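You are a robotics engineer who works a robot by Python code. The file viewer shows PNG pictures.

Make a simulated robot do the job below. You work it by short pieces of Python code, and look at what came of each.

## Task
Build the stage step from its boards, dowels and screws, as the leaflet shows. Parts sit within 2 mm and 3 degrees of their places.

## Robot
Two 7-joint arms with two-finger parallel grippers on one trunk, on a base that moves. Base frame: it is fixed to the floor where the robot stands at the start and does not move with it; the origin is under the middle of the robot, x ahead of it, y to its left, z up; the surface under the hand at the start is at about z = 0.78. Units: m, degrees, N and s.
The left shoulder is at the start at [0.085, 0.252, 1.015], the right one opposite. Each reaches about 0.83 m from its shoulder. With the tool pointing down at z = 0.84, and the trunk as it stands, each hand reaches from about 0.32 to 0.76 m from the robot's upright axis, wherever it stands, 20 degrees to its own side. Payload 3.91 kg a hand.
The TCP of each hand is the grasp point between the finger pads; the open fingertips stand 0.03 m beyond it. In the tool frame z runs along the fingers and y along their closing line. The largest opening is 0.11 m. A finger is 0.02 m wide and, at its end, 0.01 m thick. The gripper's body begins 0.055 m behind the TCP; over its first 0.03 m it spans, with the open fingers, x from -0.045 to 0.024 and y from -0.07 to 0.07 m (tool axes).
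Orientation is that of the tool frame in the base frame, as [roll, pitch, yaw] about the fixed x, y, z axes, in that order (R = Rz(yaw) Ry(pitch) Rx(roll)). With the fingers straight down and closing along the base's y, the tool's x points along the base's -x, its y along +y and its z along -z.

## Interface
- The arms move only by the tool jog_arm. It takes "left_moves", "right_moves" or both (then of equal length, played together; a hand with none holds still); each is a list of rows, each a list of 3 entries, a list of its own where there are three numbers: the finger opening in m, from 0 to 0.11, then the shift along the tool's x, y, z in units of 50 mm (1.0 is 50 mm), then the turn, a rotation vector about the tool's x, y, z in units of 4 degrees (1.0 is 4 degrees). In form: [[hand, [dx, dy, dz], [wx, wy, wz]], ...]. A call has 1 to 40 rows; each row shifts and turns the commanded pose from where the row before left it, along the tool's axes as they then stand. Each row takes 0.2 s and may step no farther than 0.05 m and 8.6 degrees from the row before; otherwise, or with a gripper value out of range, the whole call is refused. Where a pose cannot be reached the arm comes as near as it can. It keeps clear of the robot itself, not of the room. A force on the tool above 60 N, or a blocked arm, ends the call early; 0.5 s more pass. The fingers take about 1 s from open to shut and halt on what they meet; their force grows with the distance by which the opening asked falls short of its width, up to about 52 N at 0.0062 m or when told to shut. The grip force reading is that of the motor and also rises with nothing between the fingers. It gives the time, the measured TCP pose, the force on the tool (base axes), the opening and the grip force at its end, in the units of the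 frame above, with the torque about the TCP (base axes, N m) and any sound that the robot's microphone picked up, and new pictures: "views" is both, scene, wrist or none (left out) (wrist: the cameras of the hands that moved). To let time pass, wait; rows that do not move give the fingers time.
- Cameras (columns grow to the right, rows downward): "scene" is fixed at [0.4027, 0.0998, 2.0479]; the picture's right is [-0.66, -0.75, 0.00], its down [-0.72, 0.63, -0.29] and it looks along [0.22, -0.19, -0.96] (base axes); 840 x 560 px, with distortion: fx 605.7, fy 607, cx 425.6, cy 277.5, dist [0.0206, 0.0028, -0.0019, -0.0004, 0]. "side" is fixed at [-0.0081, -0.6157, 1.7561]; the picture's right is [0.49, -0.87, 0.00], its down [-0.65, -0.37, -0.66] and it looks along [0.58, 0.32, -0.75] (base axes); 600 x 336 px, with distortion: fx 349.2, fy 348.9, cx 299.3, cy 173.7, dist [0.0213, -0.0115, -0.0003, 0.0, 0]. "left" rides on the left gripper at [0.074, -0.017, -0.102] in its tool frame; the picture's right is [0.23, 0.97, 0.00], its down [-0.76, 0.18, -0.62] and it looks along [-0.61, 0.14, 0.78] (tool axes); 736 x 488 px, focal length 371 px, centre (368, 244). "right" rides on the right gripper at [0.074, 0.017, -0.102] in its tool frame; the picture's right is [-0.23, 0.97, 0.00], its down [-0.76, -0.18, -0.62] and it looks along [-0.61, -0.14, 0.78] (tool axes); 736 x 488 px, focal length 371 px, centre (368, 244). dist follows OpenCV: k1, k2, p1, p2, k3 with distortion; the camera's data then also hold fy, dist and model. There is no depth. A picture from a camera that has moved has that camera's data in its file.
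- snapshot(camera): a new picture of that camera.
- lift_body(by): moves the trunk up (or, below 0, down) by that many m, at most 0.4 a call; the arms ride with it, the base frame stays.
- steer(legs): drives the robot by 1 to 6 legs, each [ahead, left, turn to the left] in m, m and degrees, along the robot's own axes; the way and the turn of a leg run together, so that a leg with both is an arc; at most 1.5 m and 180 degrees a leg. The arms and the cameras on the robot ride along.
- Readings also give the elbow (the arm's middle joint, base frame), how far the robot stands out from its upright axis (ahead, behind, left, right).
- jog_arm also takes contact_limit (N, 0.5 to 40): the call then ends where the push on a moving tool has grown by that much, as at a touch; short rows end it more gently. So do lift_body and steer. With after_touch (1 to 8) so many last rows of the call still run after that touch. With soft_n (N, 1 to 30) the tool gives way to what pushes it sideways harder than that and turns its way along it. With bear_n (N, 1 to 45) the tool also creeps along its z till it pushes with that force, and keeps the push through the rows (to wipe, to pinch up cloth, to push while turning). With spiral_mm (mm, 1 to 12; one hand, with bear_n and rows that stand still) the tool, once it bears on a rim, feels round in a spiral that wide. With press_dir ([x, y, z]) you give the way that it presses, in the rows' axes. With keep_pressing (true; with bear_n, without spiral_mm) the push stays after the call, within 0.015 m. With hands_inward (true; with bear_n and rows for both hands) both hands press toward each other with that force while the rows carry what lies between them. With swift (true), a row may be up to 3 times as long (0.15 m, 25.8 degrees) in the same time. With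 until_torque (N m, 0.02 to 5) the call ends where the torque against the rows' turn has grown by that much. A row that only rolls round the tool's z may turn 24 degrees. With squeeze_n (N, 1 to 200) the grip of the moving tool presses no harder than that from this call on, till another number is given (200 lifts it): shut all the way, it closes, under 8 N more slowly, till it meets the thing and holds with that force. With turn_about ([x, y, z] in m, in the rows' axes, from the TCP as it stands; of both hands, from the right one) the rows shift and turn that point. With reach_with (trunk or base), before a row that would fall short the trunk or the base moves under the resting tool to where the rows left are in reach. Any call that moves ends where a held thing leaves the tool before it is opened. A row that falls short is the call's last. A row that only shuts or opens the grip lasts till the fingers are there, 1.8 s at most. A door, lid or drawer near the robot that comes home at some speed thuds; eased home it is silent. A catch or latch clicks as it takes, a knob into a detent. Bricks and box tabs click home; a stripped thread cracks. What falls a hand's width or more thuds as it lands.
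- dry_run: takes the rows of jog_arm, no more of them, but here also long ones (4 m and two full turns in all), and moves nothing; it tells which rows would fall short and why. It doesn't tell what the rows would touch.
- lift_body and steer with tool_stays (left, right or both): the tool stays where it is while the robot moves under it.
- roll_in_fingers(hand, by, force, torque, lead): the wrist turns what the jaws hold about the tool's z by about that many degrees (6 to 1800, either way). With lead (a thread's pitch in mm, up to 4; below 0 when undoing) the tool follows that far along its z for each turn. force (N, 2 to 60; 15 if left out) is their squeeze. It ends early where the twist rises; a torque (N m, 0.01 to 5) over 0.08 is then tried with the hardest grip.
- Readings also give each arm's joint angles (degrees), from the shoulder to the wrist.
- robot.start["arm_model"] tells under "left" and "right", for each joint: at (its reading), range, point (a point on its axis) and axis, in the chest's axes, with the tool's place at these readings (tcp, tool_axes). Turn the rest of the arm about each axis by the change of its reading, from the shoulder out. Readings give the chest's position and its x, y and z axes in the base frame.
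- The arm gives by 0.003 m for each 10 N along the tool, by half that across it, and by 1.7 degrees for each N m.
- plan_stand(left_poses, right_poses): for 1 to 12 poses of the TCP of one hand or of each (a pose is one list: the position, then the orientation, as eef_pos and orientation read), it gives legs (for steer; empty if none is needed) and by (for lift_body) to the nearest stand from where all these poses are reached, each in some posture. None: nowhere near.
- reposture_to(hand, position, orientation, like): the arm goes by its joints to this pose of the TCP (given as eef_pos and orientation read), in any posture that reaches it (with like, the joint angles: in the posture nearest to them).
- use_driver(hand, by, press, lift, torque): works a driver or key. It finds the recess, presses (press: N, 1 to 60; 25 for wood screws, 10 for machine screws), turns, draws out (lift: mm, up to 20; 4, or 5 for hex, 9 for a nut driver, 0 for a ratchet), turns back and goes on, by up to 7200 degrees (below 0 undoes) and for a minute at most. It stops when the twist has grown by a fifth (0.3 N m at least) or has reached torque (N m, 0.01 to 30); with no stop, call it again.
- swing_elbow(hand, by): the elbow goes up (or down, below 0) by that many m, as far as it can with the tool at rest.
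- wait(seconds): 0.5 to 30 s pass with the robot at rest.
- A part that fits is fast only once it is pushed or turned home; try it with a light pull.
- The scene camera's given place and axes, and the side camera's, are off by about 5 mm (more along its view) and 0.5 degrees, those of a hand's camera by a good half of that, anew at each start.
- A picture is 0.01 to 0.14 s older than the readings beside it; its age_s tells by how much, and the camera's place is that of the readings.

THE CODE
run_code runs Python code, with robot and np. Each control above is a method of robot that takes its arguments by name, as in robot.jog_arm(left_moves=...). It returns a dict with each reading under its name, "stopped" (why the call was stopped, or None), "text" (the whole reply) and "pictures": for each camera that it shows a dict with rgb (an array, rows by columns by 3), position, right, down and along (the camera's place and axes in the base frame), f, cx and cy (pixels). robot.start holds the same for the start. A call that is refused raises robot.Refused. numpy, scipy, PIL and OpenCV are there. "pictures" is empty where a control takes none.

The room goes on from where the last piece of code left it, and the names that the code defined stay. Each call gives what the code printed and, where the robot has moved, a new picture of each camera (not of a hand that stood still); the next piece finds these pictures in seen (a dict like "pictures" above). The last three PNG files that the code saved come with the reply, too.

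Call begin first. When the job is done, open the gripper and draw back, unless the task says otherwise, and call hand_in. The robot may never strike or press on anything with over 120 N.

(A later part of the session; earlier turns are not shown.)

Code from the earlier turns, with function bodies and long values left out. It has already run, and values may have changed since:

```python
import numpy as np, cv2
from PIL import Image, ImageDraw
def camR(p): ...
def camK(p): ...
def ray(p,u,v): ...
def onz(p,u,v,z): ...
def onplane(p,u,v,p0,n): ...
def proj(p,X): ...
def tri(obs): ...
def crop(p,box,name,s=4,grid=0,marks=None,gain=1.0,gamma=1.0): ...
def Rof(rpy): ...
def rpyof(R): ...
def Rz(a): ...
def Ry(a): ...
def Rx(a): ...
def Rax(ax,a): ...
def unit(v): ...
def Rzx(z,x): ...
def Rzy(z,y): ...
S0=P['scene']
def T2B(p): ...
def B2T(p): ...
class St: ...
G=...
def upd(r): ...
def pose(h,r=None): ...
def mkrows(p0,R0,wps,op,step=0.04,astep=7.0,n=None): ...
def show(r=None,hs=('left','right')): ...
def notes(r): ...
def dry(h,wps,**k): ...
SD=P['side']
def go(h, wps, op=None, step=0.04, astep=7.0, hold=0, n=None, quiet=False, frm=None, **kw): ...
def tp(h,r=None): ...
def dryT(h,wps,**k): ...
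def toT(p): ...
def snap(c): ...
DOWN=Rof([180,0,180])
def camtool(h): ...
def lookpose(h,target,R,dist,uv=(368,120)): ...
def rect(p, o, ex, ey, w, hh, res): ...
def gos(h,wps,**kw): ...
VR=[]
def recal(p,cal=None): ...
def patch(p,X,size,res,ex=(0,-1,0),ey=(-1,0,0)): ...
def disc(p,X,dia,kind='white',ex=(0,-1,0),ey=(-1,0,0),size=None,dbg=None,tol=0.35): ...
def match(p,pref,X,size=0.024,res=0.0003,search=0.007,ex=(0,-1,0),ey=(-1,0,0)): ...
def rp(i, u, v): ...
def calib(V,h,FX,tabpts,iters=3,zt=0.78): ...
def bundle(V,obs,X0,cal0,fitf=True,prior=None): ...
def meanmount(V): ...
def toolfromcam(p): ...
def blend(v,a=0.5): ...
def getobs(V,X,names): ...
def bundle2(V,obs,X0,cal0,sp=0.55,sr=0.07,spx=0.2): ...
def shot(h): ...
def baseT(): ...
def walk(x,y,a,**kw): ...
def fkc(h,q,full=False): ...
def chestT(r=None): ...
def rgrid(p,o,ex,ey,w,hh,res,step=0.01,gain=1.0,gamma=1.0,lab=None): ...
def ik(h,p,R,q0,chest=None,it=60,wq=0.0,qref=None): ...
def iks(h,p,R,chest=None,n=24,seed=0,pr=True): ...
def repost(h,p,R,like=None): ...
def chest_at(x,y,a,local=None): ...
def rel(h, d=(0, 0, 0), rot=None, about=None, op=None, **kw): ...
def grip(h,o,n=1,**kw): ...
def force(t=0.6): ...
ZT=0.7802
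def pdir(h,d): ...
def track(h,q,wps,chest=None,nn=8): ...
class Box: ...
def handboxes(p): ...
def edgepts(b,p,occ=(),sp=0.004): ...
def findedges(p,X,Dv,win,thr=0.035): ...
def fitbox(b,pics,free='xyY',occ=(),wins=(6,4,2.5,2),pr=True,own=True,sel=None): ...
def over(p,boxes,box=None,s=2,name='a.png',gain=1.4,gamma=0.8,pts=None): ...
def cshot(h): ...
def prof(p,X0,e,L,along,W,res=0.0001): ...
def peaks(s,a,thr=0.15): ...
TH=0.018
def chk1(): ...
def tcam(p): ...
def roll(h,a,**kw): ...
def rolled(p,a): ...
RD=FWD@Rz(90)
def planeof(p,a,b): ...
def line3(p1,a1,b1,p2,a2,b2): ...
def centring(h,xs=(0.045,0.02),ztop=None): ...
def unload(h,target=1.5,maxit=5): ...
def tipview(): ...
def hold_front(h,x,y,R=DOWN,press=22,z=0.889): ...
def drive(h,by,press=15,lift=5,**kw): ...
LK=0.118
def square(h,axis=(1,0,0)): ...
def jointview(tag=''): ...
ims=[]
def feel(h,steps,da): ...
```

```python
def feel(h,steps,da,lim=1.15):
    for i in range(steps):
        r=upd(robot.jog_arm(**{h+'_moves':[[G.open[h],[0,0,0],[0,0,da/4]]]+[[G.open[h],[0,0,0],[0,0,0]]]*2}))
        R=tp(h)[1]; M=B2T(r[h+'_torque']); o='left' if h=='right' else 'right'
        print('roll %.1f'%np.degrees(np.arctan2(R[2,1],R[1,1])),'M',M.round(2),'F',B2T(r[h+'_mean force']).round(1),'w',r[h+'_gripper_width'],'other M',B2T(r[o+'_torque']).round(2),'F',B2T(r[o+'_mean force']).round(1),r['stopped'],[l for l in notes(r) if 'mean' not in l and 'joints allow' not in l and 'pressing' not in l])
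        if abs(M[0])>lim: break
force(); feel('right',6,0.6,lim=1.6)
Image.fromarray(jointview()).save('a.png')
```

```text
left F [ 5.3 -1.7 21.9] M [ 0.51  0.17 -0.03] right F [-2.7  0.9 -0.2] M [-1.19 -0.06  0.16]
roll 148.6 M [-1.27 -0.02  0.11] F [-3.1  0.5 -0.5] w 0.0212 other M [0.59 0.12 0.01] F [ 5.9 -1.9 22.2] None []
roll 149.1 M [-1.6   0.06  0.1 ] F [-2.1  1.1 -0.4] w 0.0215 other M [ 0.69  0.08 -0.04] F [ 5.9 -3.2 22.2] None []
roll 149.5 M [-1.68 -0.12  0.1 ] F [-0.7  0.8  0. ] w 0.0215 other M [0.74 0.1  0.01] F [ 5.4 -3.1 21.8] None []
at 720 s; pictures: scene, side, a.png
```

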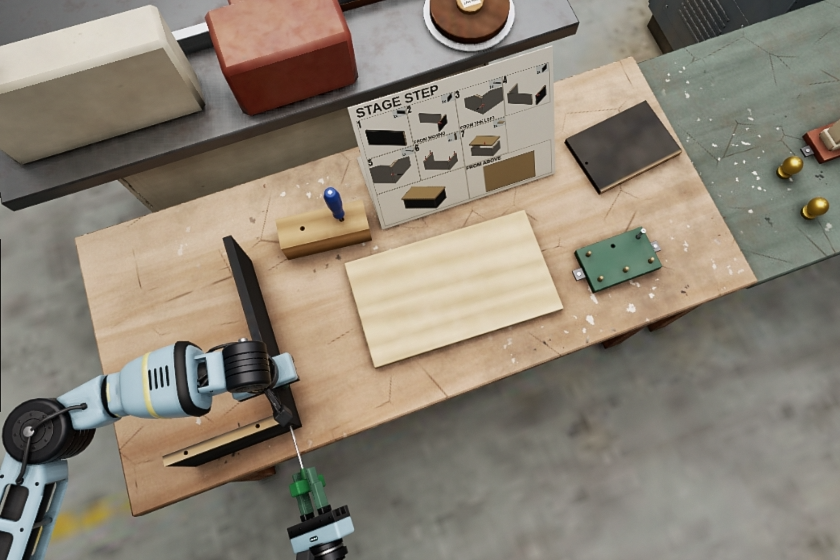

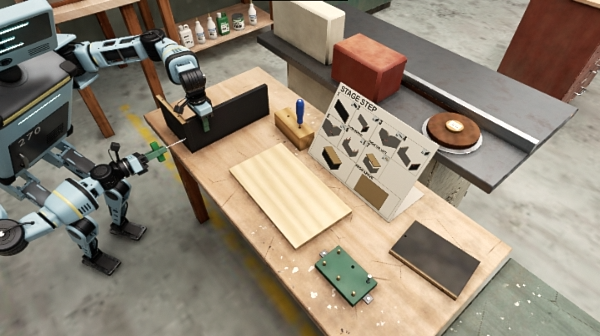

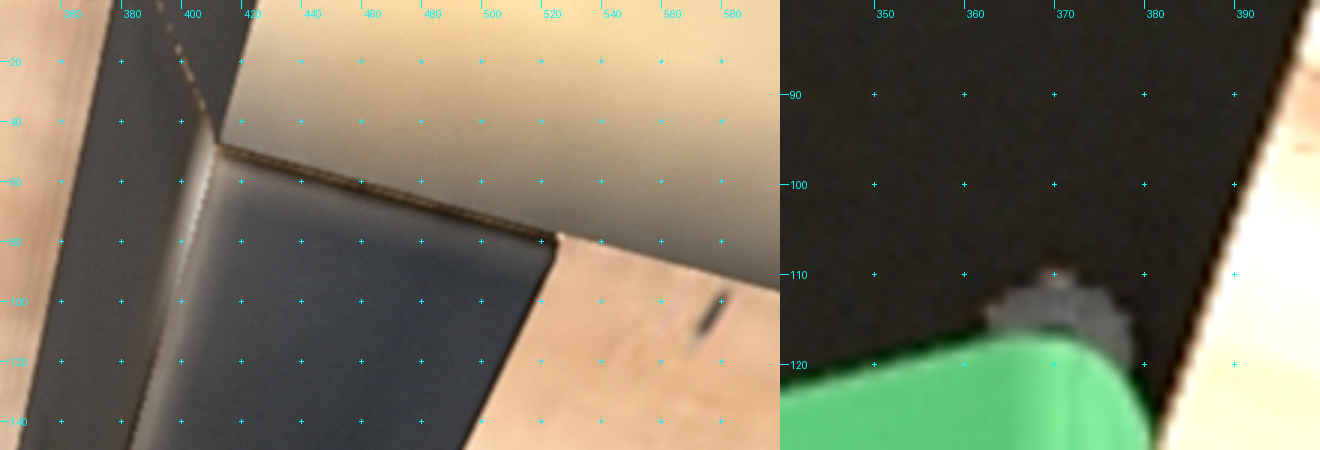

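```python
feel('right',3,-1.7,lim=5)
rel('right',[-0.012,0,0],step=0.002,contact_limit=12)
rel('right',[-0.06,0,0],step=0.02)
gos('right',[([0.32,0.458,0.857],RD)])
unload('left')
grip('left',0.023,n=3); grip('left',0.05,n=2)
gos('left',[([0.59,0.459,1.0],DOWN),([0.54,0.46,1.0],Rz(-45)@DOWN),([0.49,0.455,0.985],Rz(-90)@DOWN)],step=0.02,hold=3)
pl=cshot('left')
crop(pl,(300,40,460,180),'a.png',7,10,gain=1.5,gamma=0.8)
```

```text
roll 148.8 M [-1.14 -0.04  0.06] F [-3.3  0.8 -0.2] w 0.0215 other M [ 0.51  0.16 -0.04] F [ 5.7 -1.4 21.8] None []
roll 148.5 M [-0.48 -0.04  0.13] F [-2.4  0.8 -0.2] w 0.0215 other M [0.57 0.23 0.  ] F [ 4.7 -1.3 21.9] None []
roll 147.8 M [ 0.04 -0.07  0.08] F [-3.   0.4 -0.4] w 0.0215 other M [0.52 0.15 0.02] F [ 5.4 -0.5 22.2] None []
right T [0.381  0.458  0.8553] z [ 1.    -0.    -0.001] y [ 0.    -0.843  0.537] F_T [ 0.2  0.3 -0.4] M_T [-0.02 -0.01  0.02] w 0.0215 gf 51.7 q [92.2, 29.2, -84.6, 108.8, 147.9, 18.4, 60.5]
  t 724.2 stopped None base [0.367, 0.797, -81.2] trunk [-0.296, 0.218] ['left_still pressing with: 22', "right joints allow a turn about the tool's z of: [130.0, -300.0]"]
right T [0.3207 0.4582 0.8578] z [ 1. -0. -0.] y [-0.    -0.842  0.539] F_T [ 1.   0.6 -1. ] M_T [-0.02  0.02 -0.02] w 0.0215 gf 51.9 q [88.8, 39.2, -83.1, 118.5, 145.9, 17.8, 60.7]
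  t 725.2 stopped None base [0.367, 0.797, -81.2] trunk [-0.296, 0.218] ['left_still pressing with: 22', "right joints allow a turn about the tool's z of: [130.0, -290.0]"]
right T [0.3214 0.4574 0.8551] z [1.    0.005 0.002] y [-0.002  0.002  1.   ] F_T [-0.6 -0.1 -0.2] M_T [0.02 0.01 0.  ] w 0.0215 gf 52.4 q [101.2, 39.3, -97.9, 117.8, 128.4, 24.2, 27.3]
  t 727.4 stopped None base [0.367, 0.797, -81.2] trunk [-0.296, 0.218] ['left_still pressing with: 22', "right joints allow a turn about the tool's z of: [190.0, -230.0]"]
left F [ 4.9 -0.1 22.4] M [ 0.5   0.13 -0.01] right F [-0.1  0.  -0.9] M [-0.02 -0.02  0.03]
left F [ 4.4 -1.2 16.6] M [0.48 0.12 0.03] right F [-0.2  0.3 -1. ] M [0.03 0.   0.  ]
left F [ 4.2 -1.1  9.8] M [0.37 0.08 0.03] right F [-0.2 -0.1 -0.6] M [-0.01  0.03 -0.01]
left F [ 3.2 -0.9  4.4] M [0.2  0.03 0.06] right F [-0.1  0.  -0.8] M [0.01 0.03 0.02]
left F [ 3.5 -1.2  3.2] M [0.21 0.06 0.02] right F [ 0.   0.4 -0.9] M [0.01 0.03 0.02]
left T [0.5894 0.459  0.8871] z [ 0.    -0.005 -1.   ] y [-0.003  1.    -0.005] F_T [-0.4  0.1 -0.1] M_T [-0.03  0.01 -0.03] w 0.0229 gf 0.0 q [131.7, 35.6, -95.6, 74.6, 96.3, -90.3, 99.0]
  t 734.1 stopped None base [0.367, 0.797, -81.2] trunk [-0.295, 0.219] ['left_mean force: [0.45, -0.39, 0.46]', 'right_mean force: [-0.17, 0.0, -0.83]', "left joints allow a turn about the tool's z of: [270.0, -70.0]"]
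left T [0.5895 0.4589 0.887 ] z [ 0.    -0.005 -1.   ] y [-0.003  1.    -0.005] F_T [ 0.2 -0.5  0.2] M_T [-0.   -0.02  0.  ] w 0.0499 gf 0.0 q [131.7, 35.6, -95.6, 74.6, 96.3, -90.3, 99.0]
  t 735.1 stopped None base [0.367, 0.797, -81.2] trunk [-0.295, 0.219] ['left_mean force: [0.11, 0.03, 0.05]', 'right_mean force: [-0.01, -0.11, -0.63]', "left joints allow a turn about the tool's z of: [270.0, -70.0]"]
left T [0.4887 0.4559 0.9861] z [ 0.003 -0.    -1.   ] y [ 1.    -0.002  0.003] F_T [-0.3  0.2 -0.6] M_T [-0.01  0.01  0.02] w 0.0499 gf 0.0 q [139.1, 28.8, -86.4, 80.8, 101.1, -102.3, 23.7]
  t 739.8 stopped None base [0.367, 0.797, -81.2] trunk [-0.287, 0.227] ['left_mean force: [-0.03, 0.03, 0.05]', 'right_mean force: [0.06, 0.22, -0.95]', "left joints allow a turn about the tool's z of: [190.0, -150.0]"]
at 740 s; pictures: scene, right, left, side, a.png
```

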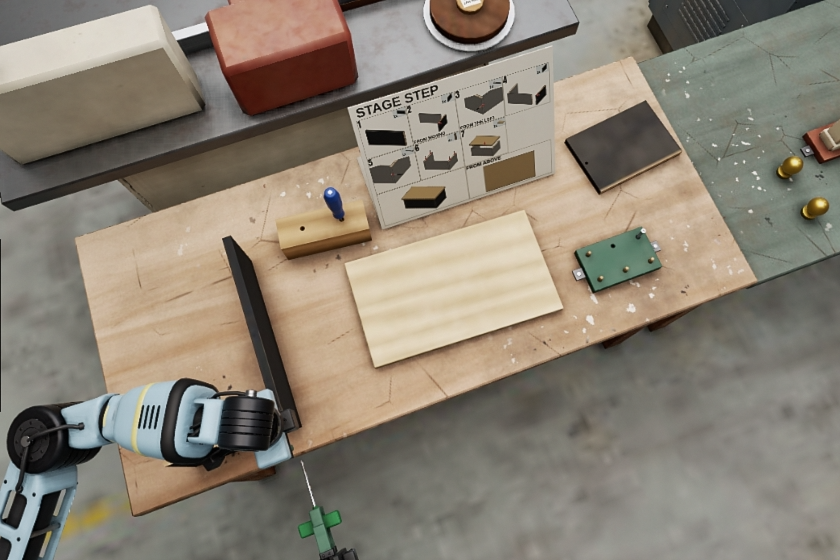

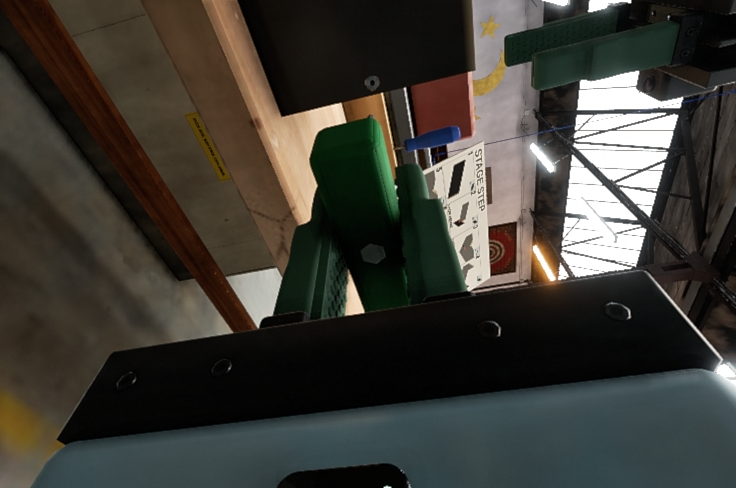

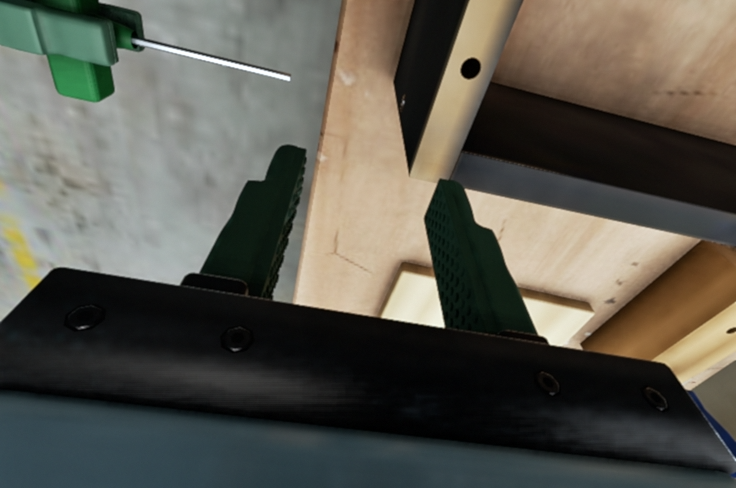

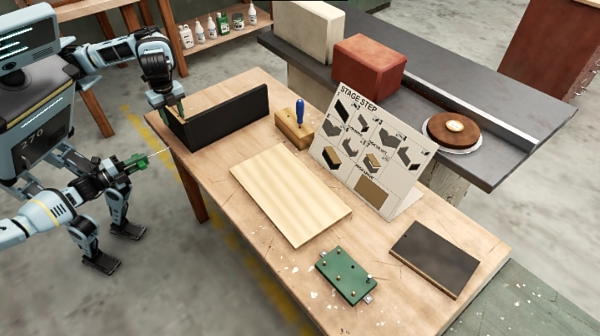

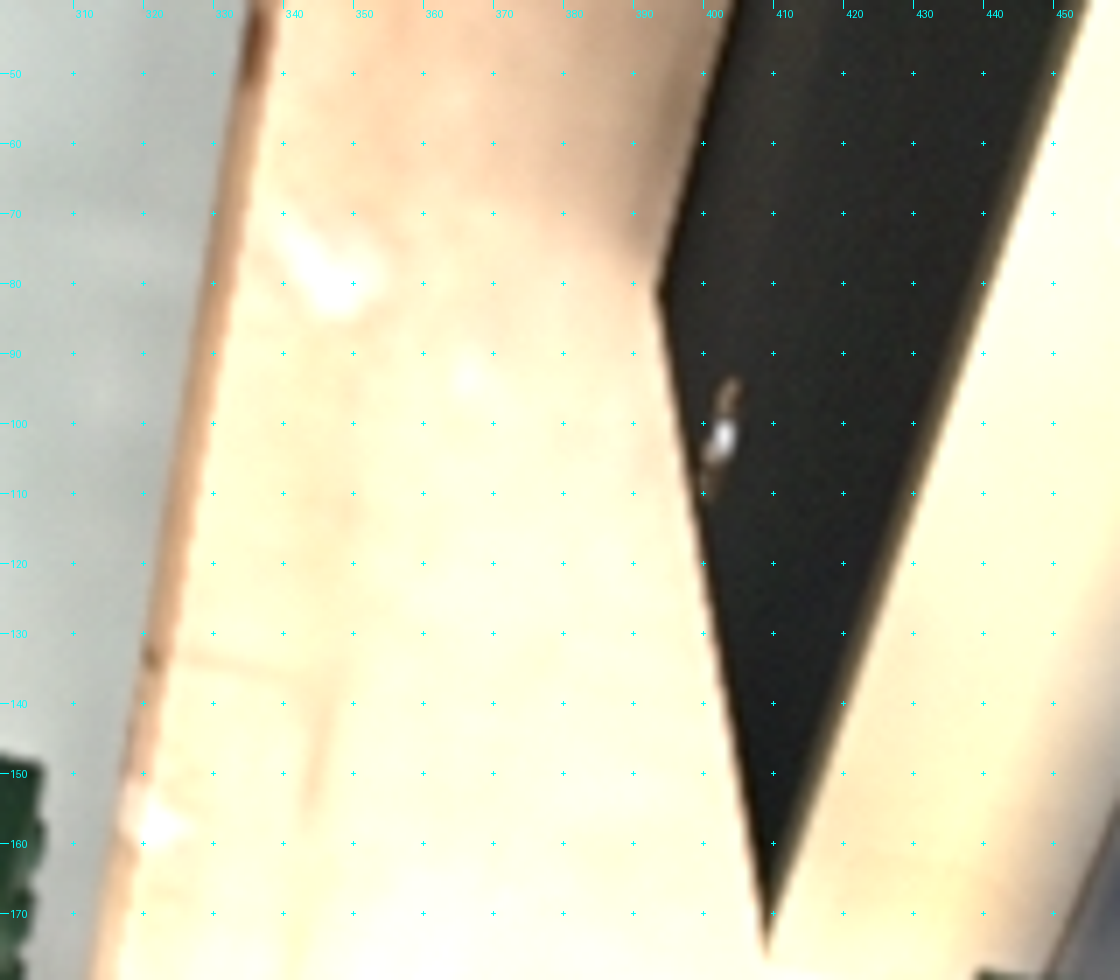

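```python
SDT=toT(SD); SCT=toT(S0)
for uv in [(113,137),(105,165),(205,222),(188,77),(60,130),(20,100)]: print(uv,onz(SDT,*uv,0.0))
W=[recal(v) for v in VR]
ims=[rgrid(W[i],[0.95,-0.35,0.7813],[0,-1,0],[-1,0,0],0.5,0.52,0.0008,0.05) for i in (9,10)]
Image.fromarray(np.hstack(ims)).save('a.png')
for k in(0,1,9,10,13): print(k,W[k]['position'])
```

```text
(113, 137) [0.3811 1.7742 0.    ]
(105, 165) [0.2355 1.5285 0.    ]
(205, 222) [0.5264 0.6826 0.    ]
(188, 77) [1.179  2.1319 0.    ]
(60, 130) [0.1059 2.1014 0.    ]
(20, 100) [-0.0363  2.6966  0.    ]
0 [ 0.5072 -0.2848  1.0482]
1 [ 0.4206 -0.2847  0.9763]
9 [ 0.4505 -0.1852  1.0367]
10 [ 0.5209 -0.3839  1.0564]
13 [ 0.4711 -0.2864  1.1639]
at 740 s; pictures: a.png
```

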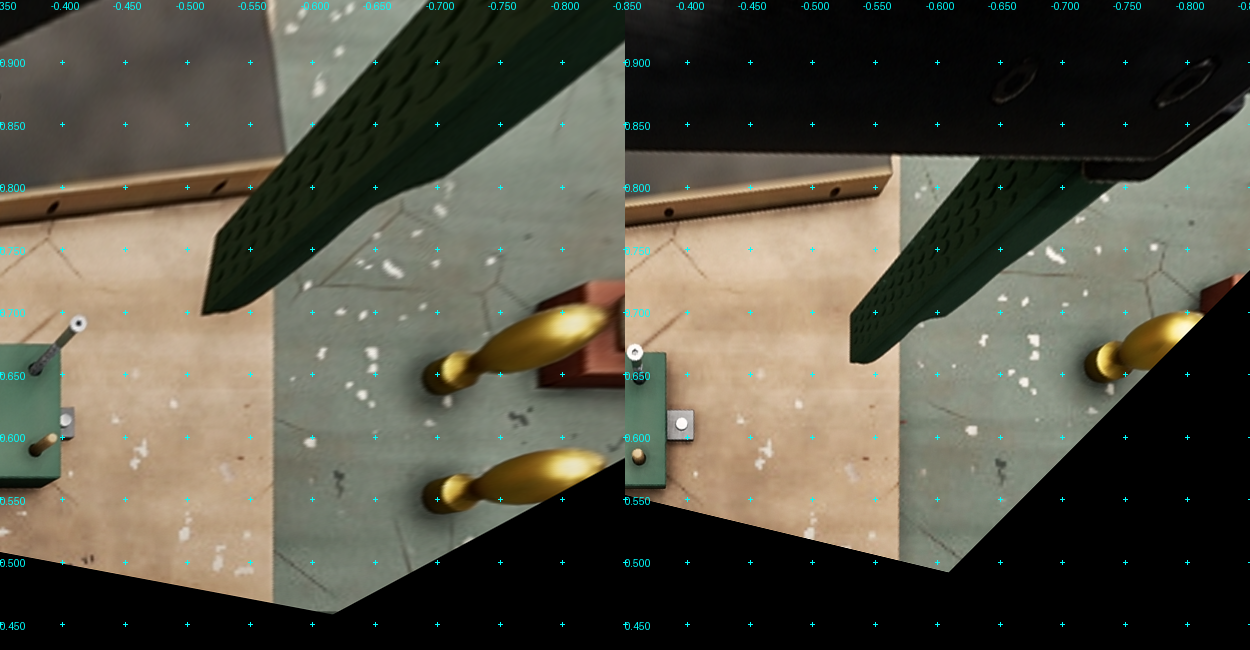

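```python
gos('left',[([0.49,0.50,1.03],Rz(-80)@DOWN),([0.50,0.62,1.04],Rz(-50)@DOWN)])
walk(-0.16,0.86,-60)
repost('right',[-0.26,0.27,1.03],Rz(-80)@Ry(-25)@DOWN,[156,73,-90,117,89,-100,62])
walk(-0.16,0.47,-60)
walk(-0.16,0.47,25)
show()
```

```text
left T [0.4977 0.6183 1.0412] z [-0.008 -0.002 -1.   ] y [ 0.77   0.637 -0.007] F_T [ 0.6 -0.4 -0.2] M_T [-0.    0.03 -0.01] w 0.0499 gf 0.1 q [153.7, 52.4, -87.9, 109.8, 116.2, -106.6, 71.6]
  t 741.8 stopped None base [0.367, 0.7969, -81.2] trunk [-0.277, 0.237] ["left joints allow a turn about the tool's z of: [240.0, -100.0]"]
base [ -0.1567   0.8617 -60.3   ] None []
right T [-0.2597  0.2705  1.0303] z [ 0.075 -0.414 -0.907] y [0.985 0.174 0.002] F_T [-0.6  0.5 -0.4] M_T [ 0.    0.02 -0.03] w 0.0213 gf 52.2 q [150.7, 73.5, -84.4, 120.9, 89.1, -102.6, 65.0]
  t 749.2 stopped None base [0.1622, 0.8607, -81.3] trunk [-0.278, 0.236] []
base [ -0.1618   0.4785 -60.2   ] None []
base [-0.1588  0.4616 25.4   ] None []
left T [0.132  0.889  1.0407] z [ 0.003 -0.007 -1.   ] y [-0.584  0.812 -0.007] F_T [0.2 0.9 0.6] M_T [-0.02 -0.02  0.05] w 0.0499 gf 0.1 q [153.4, 52.4, -88.1, 110.0, 115.9, -106.4, 71.9]
right T [0.4244 0.3204 1.0305] z [ 0.419  0.039 -0.907] y [-0.097  0.995 -0.002] F_T [-0.  -0.2  0. ] M_T [-0.02  0.03  0.03] w 0.0213 gf 52.5 q [150.7, 73.4, -84.5, 120.9, 89.1, -102.6, 65.0]
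  t 756.3 stopped None base [0.0172, 0.4878, 4.4] trunk [-0.281, 0.233] []
at 756 s; pictures: scene, right, left, side
```

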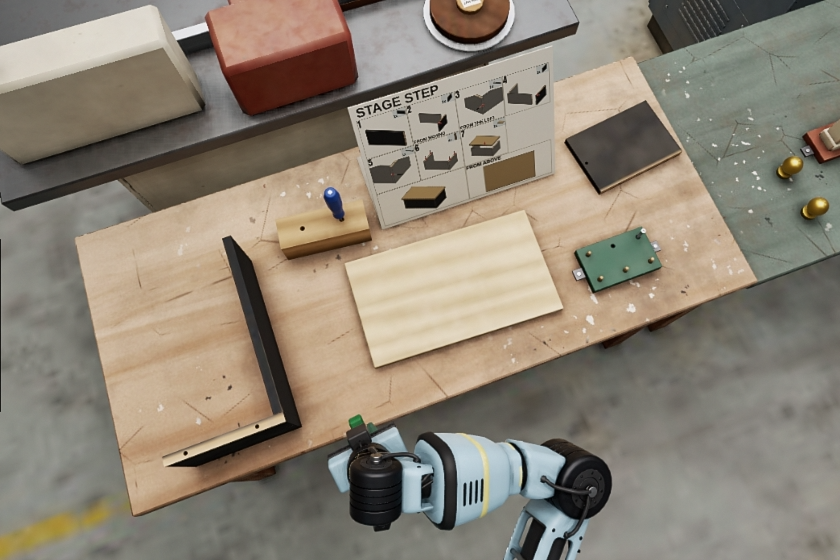

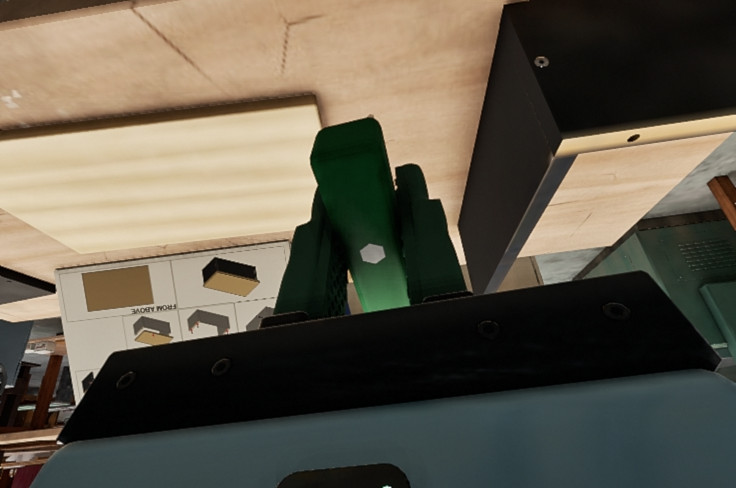

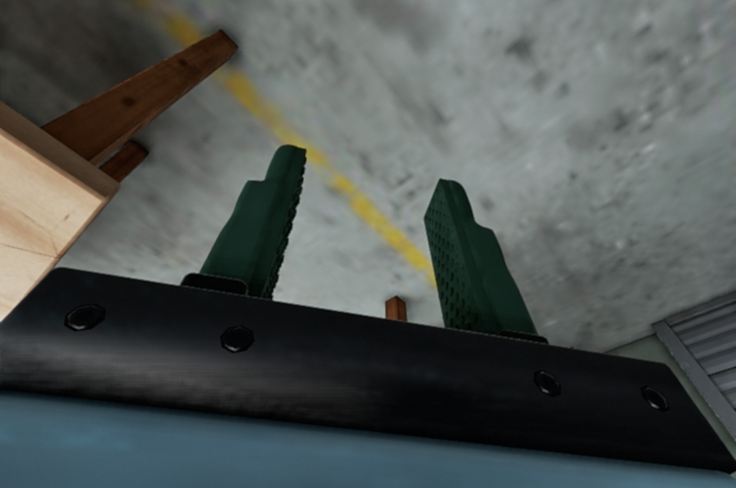

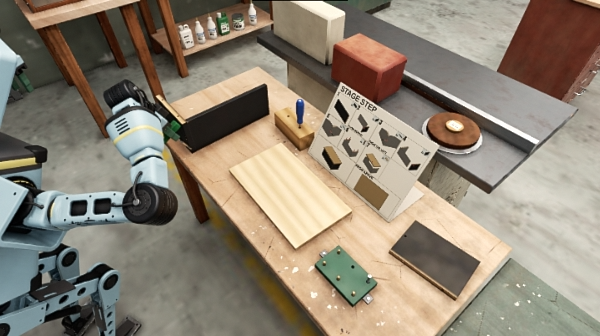

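```python
walk(0.14,0.465,25)
RK0=Rz(-5.9)@DOWN
KHo=np.array([0.8922,0.319,0.8505])
gos('right',[([0.82,0.32,1.02],RK0),(KHo+[0,0,LK+0.035],RK0)],step=0.02,hold=3)
pk=cshot('right')
d=disc(pk,KHo,0.0115,'dark'); print(d, pk['tool'][0], pk['tool'][0]+pk['tool'][1][:,2]*LK)
crop(pk,(330,70,410,140),'a.png',10,10)
```

```text
base [ 0.1385  0.4714 25.6   ] None []
right T [0.8928 0.32   1.0022] z [-0.001  0.004 -1.   ] y [0.099 0.995 0.003] F_T [ 0.  -0.1 -0.7] M_T [-0.02 -0.01  0.02] w 0.0213 gf 51.5 q [142.8, 47.7, -90.0, 55.7, 92.7, -107.9, 40.0]
  t 761.1 stopped None base [0.2985, 0.3903, 4.6] trunk [-0.281, 0.233] ['left_mean force: [-0.12, 0.12, 0.01]', 'right_mean force: [0.46, 0.01, -0.56]', "right joints allow a turn about the tool's z of: [130.0, -210.0]"]
(array([369.6356, 101.259 ]), np.float64(0.010250503411526899), array([0.8933, 0.3191, 0.8505])) [0.8923 0.3199 1.0029] [0.8921 0.3202 0.8849]
at 761 s; pictures: scene, right, left, side, a.png
```

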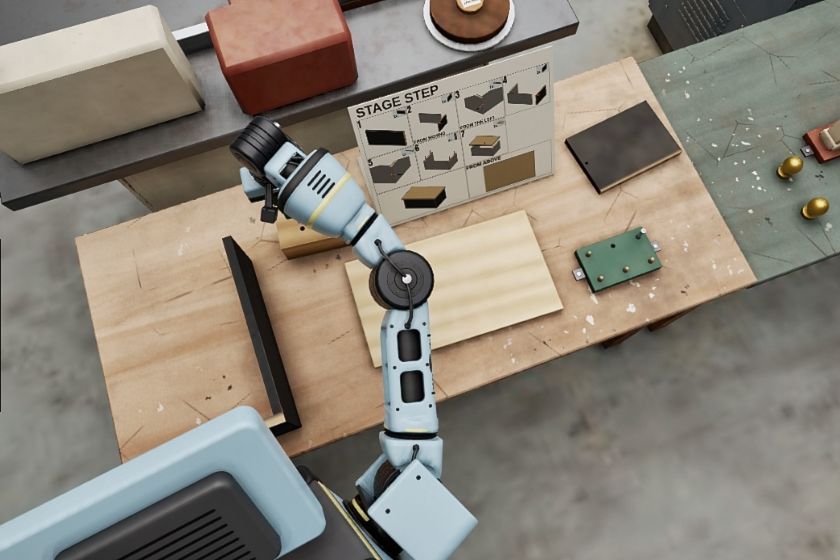

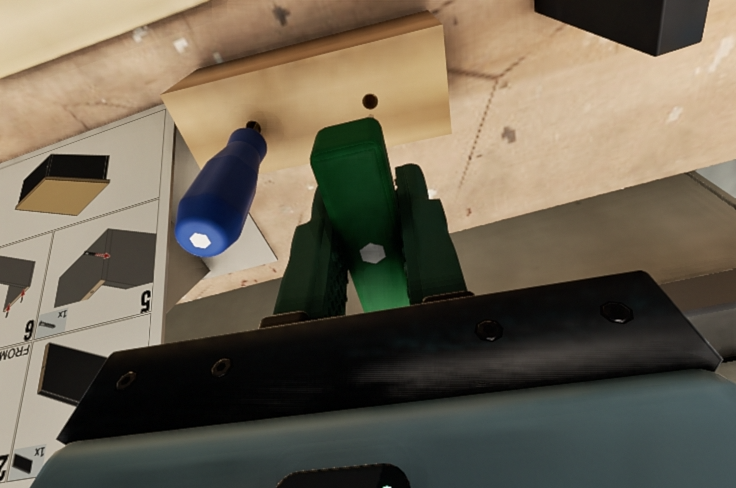

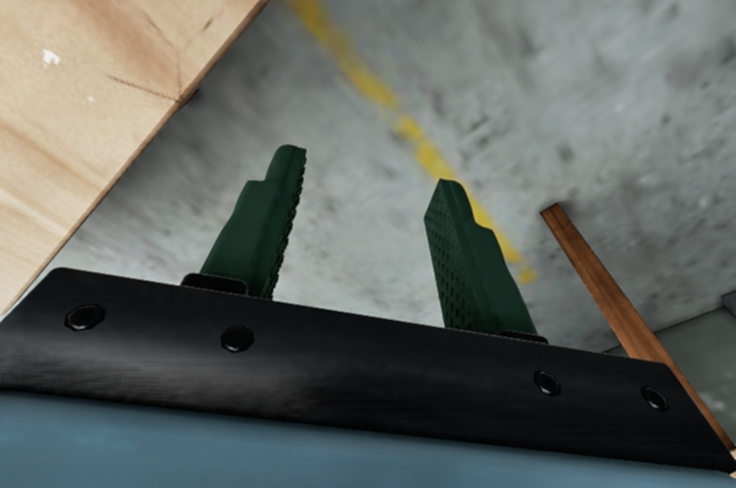

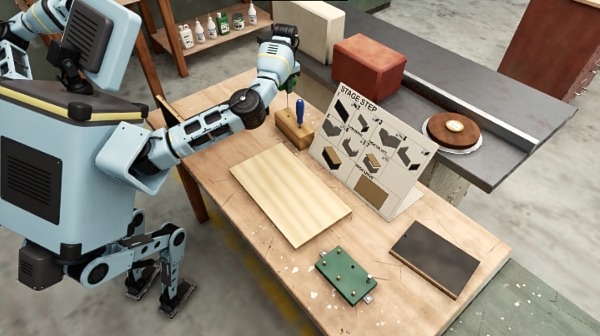

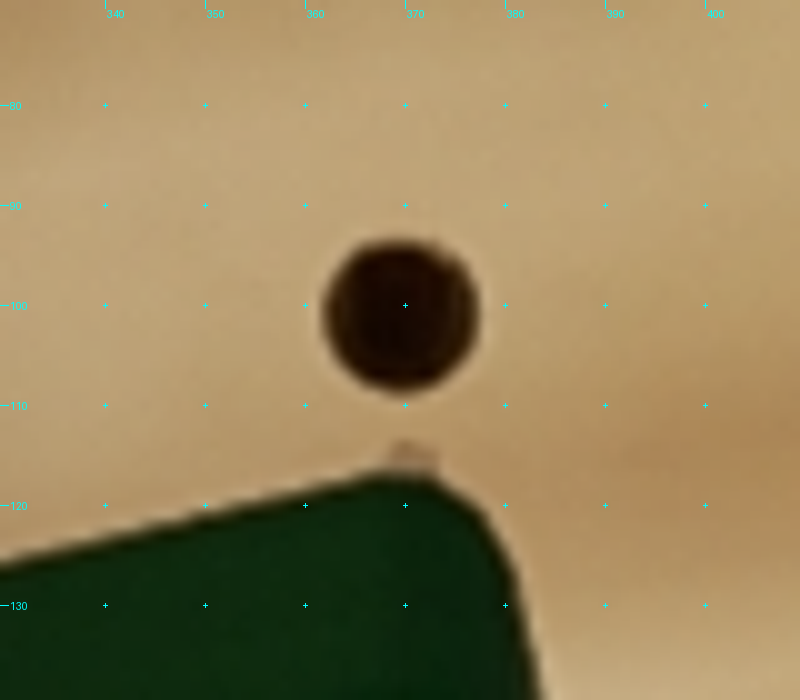

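```python
KHo=np.array([0.8928,0.319,0.8505])
rel('right',[0.0007,-0.0008,-0.085],step=0.005,contact_limit=4)
print(tp('right')[0])
if not G.last['stopped']:
    rel('right',[0,0,-0.02],step=0.0015,contact_limit=3)
z=tp('right')[0][2]; print(z)
assert z<0.91
grip('right',0.026,n=2); grip('right',0.042,n=2)
rel('right',[0,0.002,0.09],step=0.015,hold=2)
pk6=cshot('right')
gos('right',[([0.80,0.30,1.02],RK0),([0.70,0.28,1.03],Rz(15)@DOWN)])
```

```text
right T [0.893  0.3174 0.9198] z [ 0.     0.003 -1.   ] y [0.099 0.995 0.003] F_T [ 0.2  1.1 -0.4] M_T [ 0.02 -0.02 -0.02] w 0.0213 gf 52.3 q [135.3, 52.2, -91.9, 63.2, 93.0, -98.7, 42.7]
  t 765.1 stopped None base [0.2986, 0.3904, 4.6] trunk [-0.281, 0.233] ["right joints allow a turn about the tool's z of: [130.0, -210.0]"]
[0.893  0.3174 0.9198]
right T [0.8932 0.3171 0.9062] z [ 0.001  0.005 -1.   ] y [0.099 0.995 0.005] F_T [0.3 1.2 0.5] M_T [ 0.09 -0.06 -0.01] w 0.0213 gf 52.0 q [133.8, 52.6, -91.6, 64.0, 92.7, -97.4, 43.0]
  t 768.0 stopped stopped in row 12 (right hand): the force on the tool changed by as much as was asked; the commanded pose now lies on the row's line, as far along as the tool got base [0.2986, 0.3903, 4.6] trunk [-0.28, 0.235] ["right joints allow a turn about the tool's z of: [130.0, -210.0]", "stopped in row 12 (right hand): the force on the tool changed by as much as was asked; the commanded pose now lies on the row's line, as far along as the tool got"]
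0.9062
right T [0.893  0.3161 0.9058] z [ 0.001  0.005 -1.   ] y [0.099 0.995 0.005] F_T [0.6 0.8 0.1] M_T [0.   0.04 0.01] w 0.0261 gf 0.0 q [133.8, 52.8, -91.6, 64.1, 92.7, -97.4, 43.0]
  t 768.5 stopped None base [0.2985, 0.3903, 4.6] trunk [-0.28, 0.235] ['left_mean force: [-0.35, 0.08, -0.09]', 'right_mean force: [0.36, 0.27, -0.12]', "right joints allow a turn about the tool's z of: [130.0, -210.0]"]
right T [0.893  0.3163 0.9058] z [ 0.001  0.005 -1.   ] y [0.099 0.995 0.005] F_T [-0.1  0.2 -0.1] M_T [ 0.01 -0.01  0.02] w 0.0423 gf 0.0 q [133.8, 52.8, -91.6, 64.1, 92.7, -97.4, 43.0]
  t 769.5 stopped None base [0.2986, 0.3904, 4.6] trunk [-0.28, 0.235] ['left_mean force: [-0.13, -0.14, 0.03]', 'right_mean force: [-0.29, -0.18, -0.05]', "right joints allow a turn about the tool's z of: [130.0, -210.0]"]
right T [0.8931 0.3197 0.9958] z [-0.001  0.005 -1.   ] y [0.099 0.995 0.005] F_T [ 0.1 -0.2  0.1] M_T [ 0.02  0.01 -0.03] w 0.0423 gf 0.1 q [141.2, 47.9, -88.1, 56.2, 91.6, -107.9, 40.3]
  t 771.4 stopped None base [0.2986, 0.3904, 4.6] trunk [-0.28, 0.235] ['left_mean force: [0.15, 0.25, -0.05]', 'right_mean force: [0.19, 0.32, 0.12]', "right joints allow a turn about the tool's z of: [130.0, -210.0]"]
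right T [0.7002 0.281  1.0329] z [-0.001 -0.004 -1.   ] y [-0.252  0.968 -0.003] F_T [ 0.5 -0.1 -1.3] M_T [0.01 0.03 0.  ] w 0.0423 gf 0.1 q [157.2, 73.4, -91.7, 107.6, 108.8, -115.0, 49.4]
  t 773.1 stopped None base [0.2985, 0.3904, 4.6] trunk [-0.28, 0.235] ["right joints allow a turn about the tool's z of: [120.0, -220.0]"]
at 773 s; pictures: scene, right, side
```

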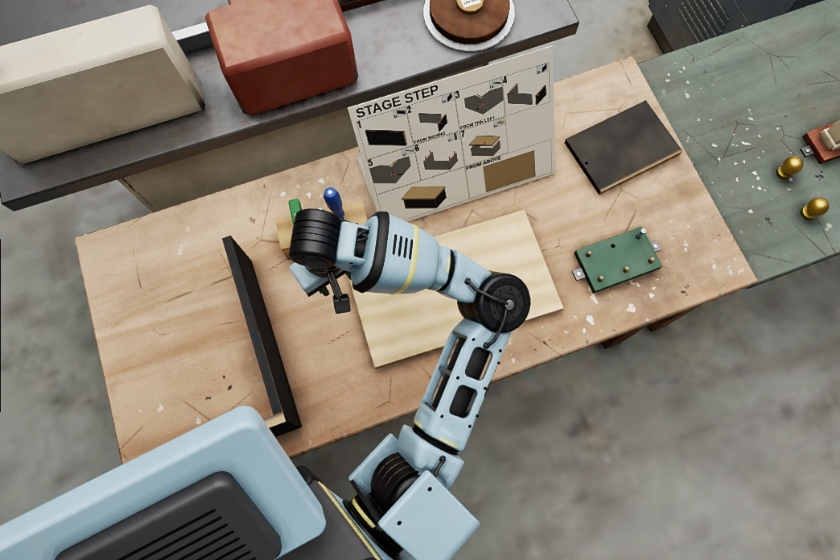

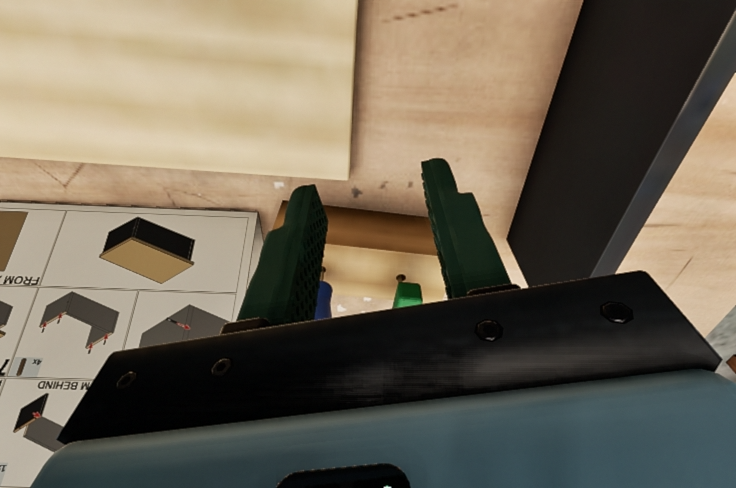

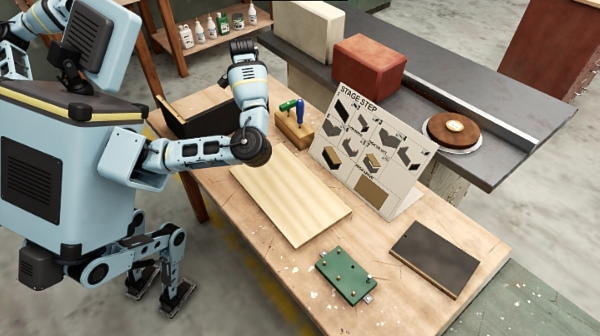

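```python
walk(0.12,0.47,0); walk(0.12,0.36,0)
gos('left',[([0.52,0.58,1.04],Rz(-10)@DOWN)],op=0.11,hold=3)
pa=cshot('left')
gos('left',[([0.66,0.52,1.04],Rz(-10)@DOWN)],hold=3)
pb=cshot('left')
gos('left',[([0.58,0.52,1.04],Rz(100)@DOWN)],hold=3)
pc=cshot('left')
HT=0.150
F=Box([0.362,TH,HT],[0.5285+0.181,0.459,ZT+HT/2],np.eye(3)); SL=Box([TH,0.22,HT],[0.5195,0.56,ZT+HT/2],np.eye(3))
F=fitbox(F,[pa,pb,pc],'xyzYac',occ=[SL]); SL=fitbox(SL,[pa,pb,pc],'xyzYRb',occ=[F])
over(pa,[F,SL],name='a.png',s=1.6); over(pc,[F,SL],name='b.png',s=1.6)
```

```text
base [0.1228 0.4703 0.5   ] None []
base [0.1215 0.3557 0.5   ] None []
left T [0.5214 0.58   1.0416] z [-0.003  0.002 -1.   ] y [0.17  0.985 0.002] F_T [0.7 0.2 0.1] M_T [ 0.02 -0.02 -0.04] w 0.1096 gf 0.0 q [152.7, 49.8, -83.1, 116.9, 120.0, -106.2, 62.1]
  t 778.6 stopped None base [0.2408, 0.2881, -20.5] trunk [-0.278, 0.236] ['left_mean force: [-0.03, 0.12, -0.04]', 'right_mean force: [-0.02, 0.21, 0.24]', "left joints allow a turn about the tool's z of: [240.0, -110.0]"]
left T [0.6603 0.518  1.0382] z [-0.002  0.    -1.   ] y [ 0.181  0.984 -0.   ] F_T [-0.3 -0.7 -1.1] M_T [0.01 0.01 0.03] w 0.1096 gf 0.1 q [148.0, 29.4, -87.9, 84.3, 109.4, -105.1, 47.0]
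  t 780.2 stopped None base [0.2408, 0.2881, -20.5] trunk [-0.278, 0.236] ['left_mean force: [0.57, -0.11, 0.34]', 'right_mean force: [0.31, 0.0, 0.37]', "left joints allow a turn about the tool's z of: [220.0, -130.0]"]
left T [0.5789 0.5206 1.0416] z [ 0.004 -0.005 -1.   ] y [-0.984 -0.177 -0.003] F_T [ 0.   0.2 -0.6] M_T [-0.04 -0.    0.03] w 0.1096 gf 0.0 q [161.7, 36.6, -99.5, 103.7, 121.4, -95.5, 165.9]
  t 784.0 stopped None base [0.2408, 0.2881, -20.5] trunk [-0.278, 0.236] ['left_mean force: [0.13, -0.29, -0.12]', 'right_mean force: [-0.15, 0.02, -0.28]', "left joints allow a turn about the tool's z of: [340.0, -10.0]"]
Box d [0.3783 0.018  0.151 ] c [0.6995 0.4578 0.8528] rpy [0.  0.  0.1] n 210 med 0.08 inl 0.98 sd {'x': 0.19, 'y': 0.02, 'z': 0.07, 'Y': 0.01, 'a': 0.37, 'c': 0.08}
Box d [0.018  0.2179 0.15  ] c [0.518  0.5597 0.8563] rpy [-0.05 -0.    0.11] n 335 med 0.16 inl 0.98 sd {'x': 0.01, 'y': 0.05, 'z': 0.05, 'Y': 0.01, 'R': 0.04, 'b': 0.09}
at 784 s; pictures: scene, right, left, side, a.png, b.png
```

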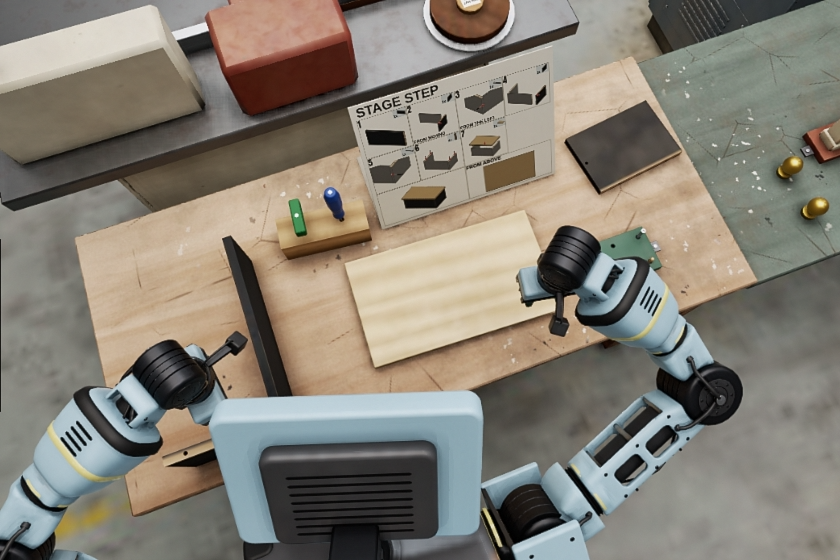

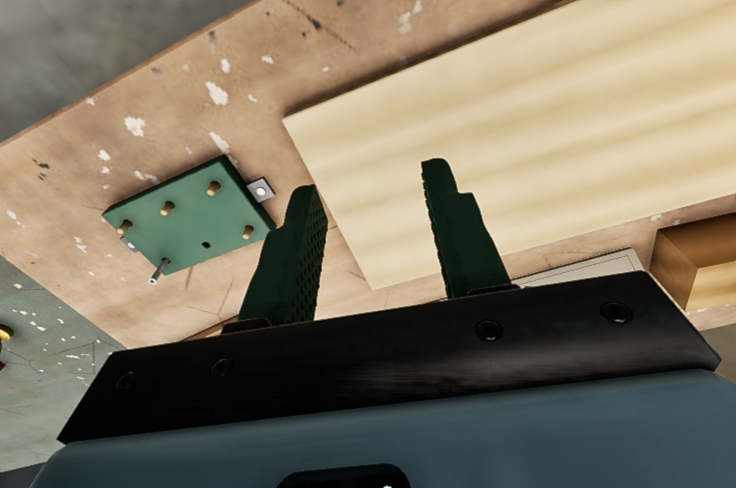

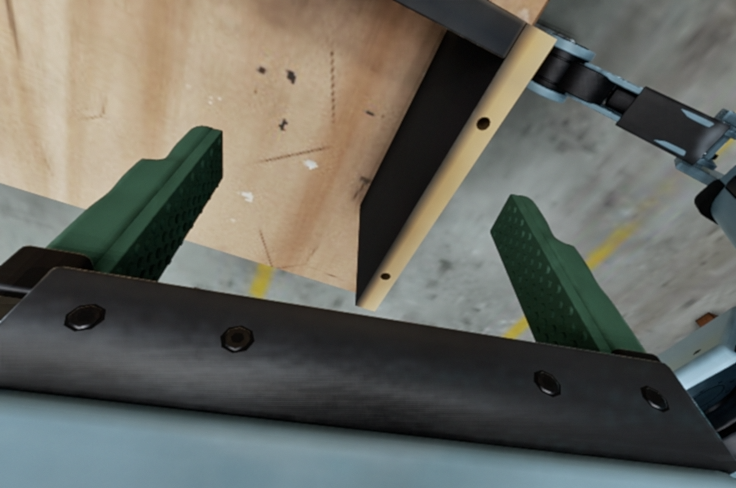

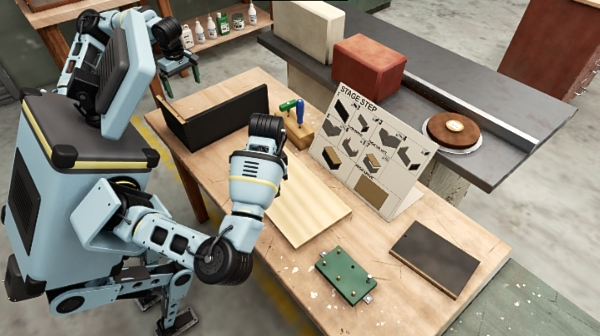

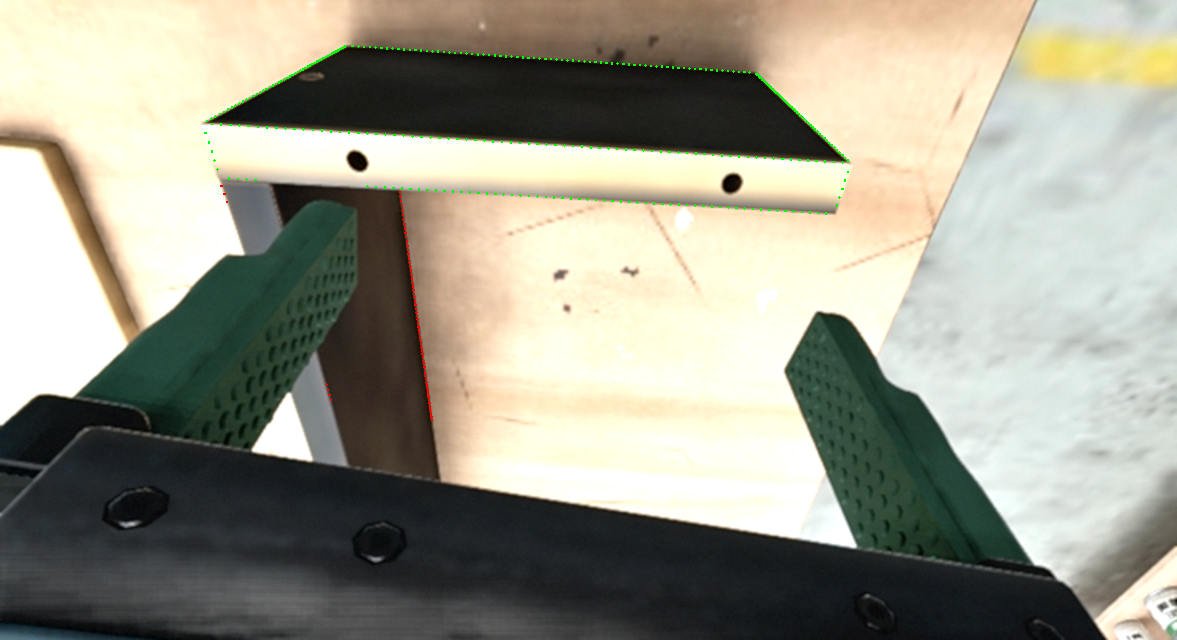

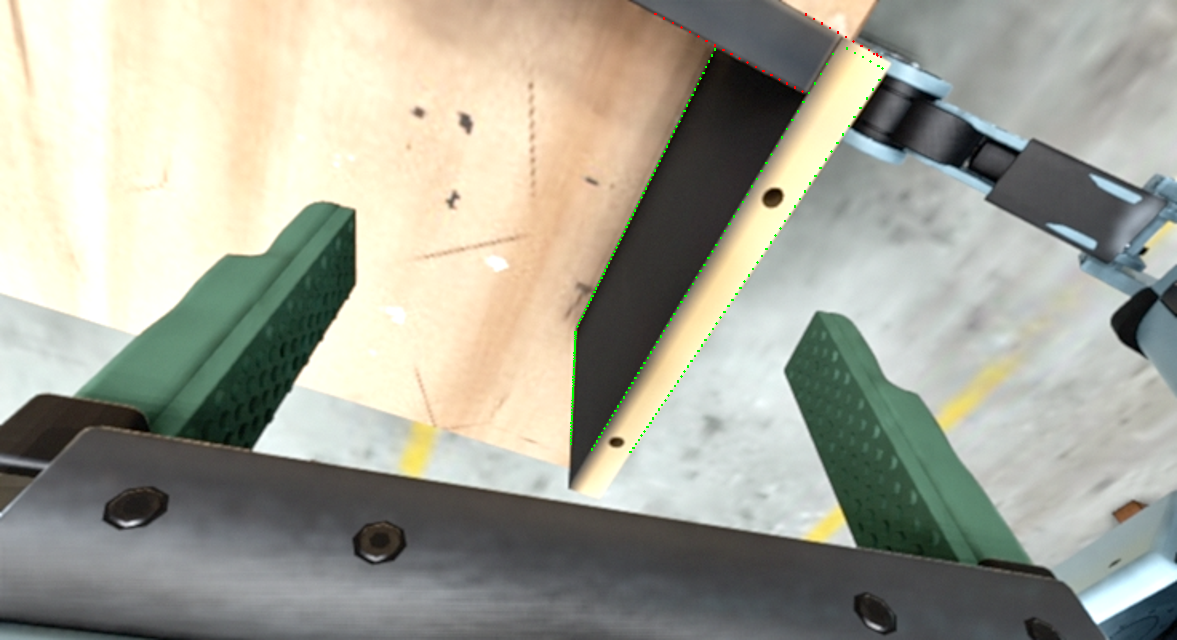

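```python
gos('left',[([0.64,0.4585,1.0],Rz(0)@DOWN)],op=0.05,hold=1)
def grip_front(h,x,y,R=DOWN,z=0.892):
    go(h,[([x,y,z],R)],step=0.008,contact_limit=3,hold=2)
    assert not G.last['stopped']
    p=cshot(h); t,Rt=p['tool']; q=tcam(p); zt=t[2]-(ZT+0.1505)
    s,a=prof(q,[0.04,0,zt],[0,1,0],0.03,[1,0,0],0.006); pk=peaks(s,a,3.0)
    sg=1 if h=='left' else -1
    e=max([k for k in pk if k[0]*sg>0.003],key=lambda k:k[1])[0]; off=e-sg*0.0085; print('edge',e,'off',off)
    if abs(off)>0.0008: rel(h,Rt[:,1]*off*0.8,hold=2,quiet=True)
    grip(h,0.023,n=2); grip(h,0.0,n=3,squeeze_n=200); force()
grip_front('left',0.64,0.4585)
rel('left',[0,0,0.015],step=0.002,hold=2); force()
```

```text
left T [0.6405 0.459  0.9974] z [-0.005  0.    -1.   ] y [ 0.003  1.    -0.   ] F_T [-0.7 -0.8  0.8] M_T [ 0.01 -0.01  0.02] w 0.0502 gf 0.1 q [144.8, 24.4, -89.0, 89.8, 108.6, -99.3, 66.3]
  t 787.5 stopped None base [0.2408, 0.2881, -20.5] trunk [-0.278, 0.236] ["left joints allow a turn about the tool's z of: [240.0, -110.0]"]
left T [0.6399 0.4596 0.8915] z [-0.005  0.002 -1.   ] y [-0.002  1.     0.002] F_T [-0.2 -0.2 -0.2] M_T [ 0.04 -0.01 -0.02] w 0.0502 gf 0.0 q [136.9, 26.6, -95.3, 96.8, 101.1, -89.0, 69.0]
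  t 792.3 stopped None base [0.2408, 0.2881, -20.5] trunk [-0.278, 0.236] ['left_mean force: [0.33, -0.02, -0.07]', 'right_mean force: [-0.52, 0.15, -0.29]', "left joints allow a turn about the tool's z of: [240.0, -100.0]"]
edge 0.0108 off 0.0023
left T [0.6397 0.4613 0.8915] z [ 0.002  0.003 -1.   ] y [0.002 1.    0.003] F_T [ 0.6 -1.3 -0.2] M_T [-0.03  0.02  0.01] w 0.0234 gf 0.4 q [137.0, 26.9, -95.4, 97.2, 100.7, -89.0, 69.2]
  t 794.0 stopped None base [0.2408, 0.2881, -20.5] trunk [-0.278, 0.236] ['left_mean force: [-0.56, -0.47, 0.22]', 'right_mean force: [0.02, 0.11, 0.08]', "left joints allow a turn about the tool's z of: [240.0, -100.0]"]
left T [0.6397 0.4613 0.8915] z [ 0.002  0.002 -1.   ] y [0.002 1.    0.002] F_T [-0.   0.6  0.7] M_T [-0.02  0.02 -0.01] w 0.0179 gf 52.4 q [137.0, 26.9, -95.3, 97.3, 100.7, -89.0, 69.2]
  t 795.0 stopped None base [0.2408, 0.2881, -20.5] trunk [-0.278, 0.236] ['left_mean force: [-0.39, -0.47, 0.24]', 'right_mean force: [0.03, 0.04, -0.1]', "left joints allow a turn about the tool's z of: [240.0, -100.0]"]
left F [-0.3 -0.5  0.1] M [-0.06 -0.01  0.  ] right F [-0.1 -0.2  0.1] M [ 0.03  0.   -0.01]
left T [0.6414 0.4628 0.9085] z [ 0.    -0.002 -1.   ] y [ 0.     1.    -0.002] F_T [ -0.6  -0.3 -11. ] M_T [-0.4  -0.05  0.02] w 0.0179 gf 51.7 q [138.0, 26.6, -94.1, 96.3, 102.0, -90.5, 68.7]
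  t 797.7 stopped None base [0.2408, 0.2881, -20.5] trunk [-0.278, 0.236] ['left_mean force: [-0.22, -0.49, -10.69]', 'right_mean force: [0.08, -0.48, 0.03]', "left joints allow a turn about the tool's z of: [240.0, -120.0]"]
left F [  0.2   0.1 -10.2] M [-0.41 -0.02 -0.03] right F [0.3 0.1 0.3] M [0.   0.02 0.  ]
at 798 s; pictures: scene, left, side
```

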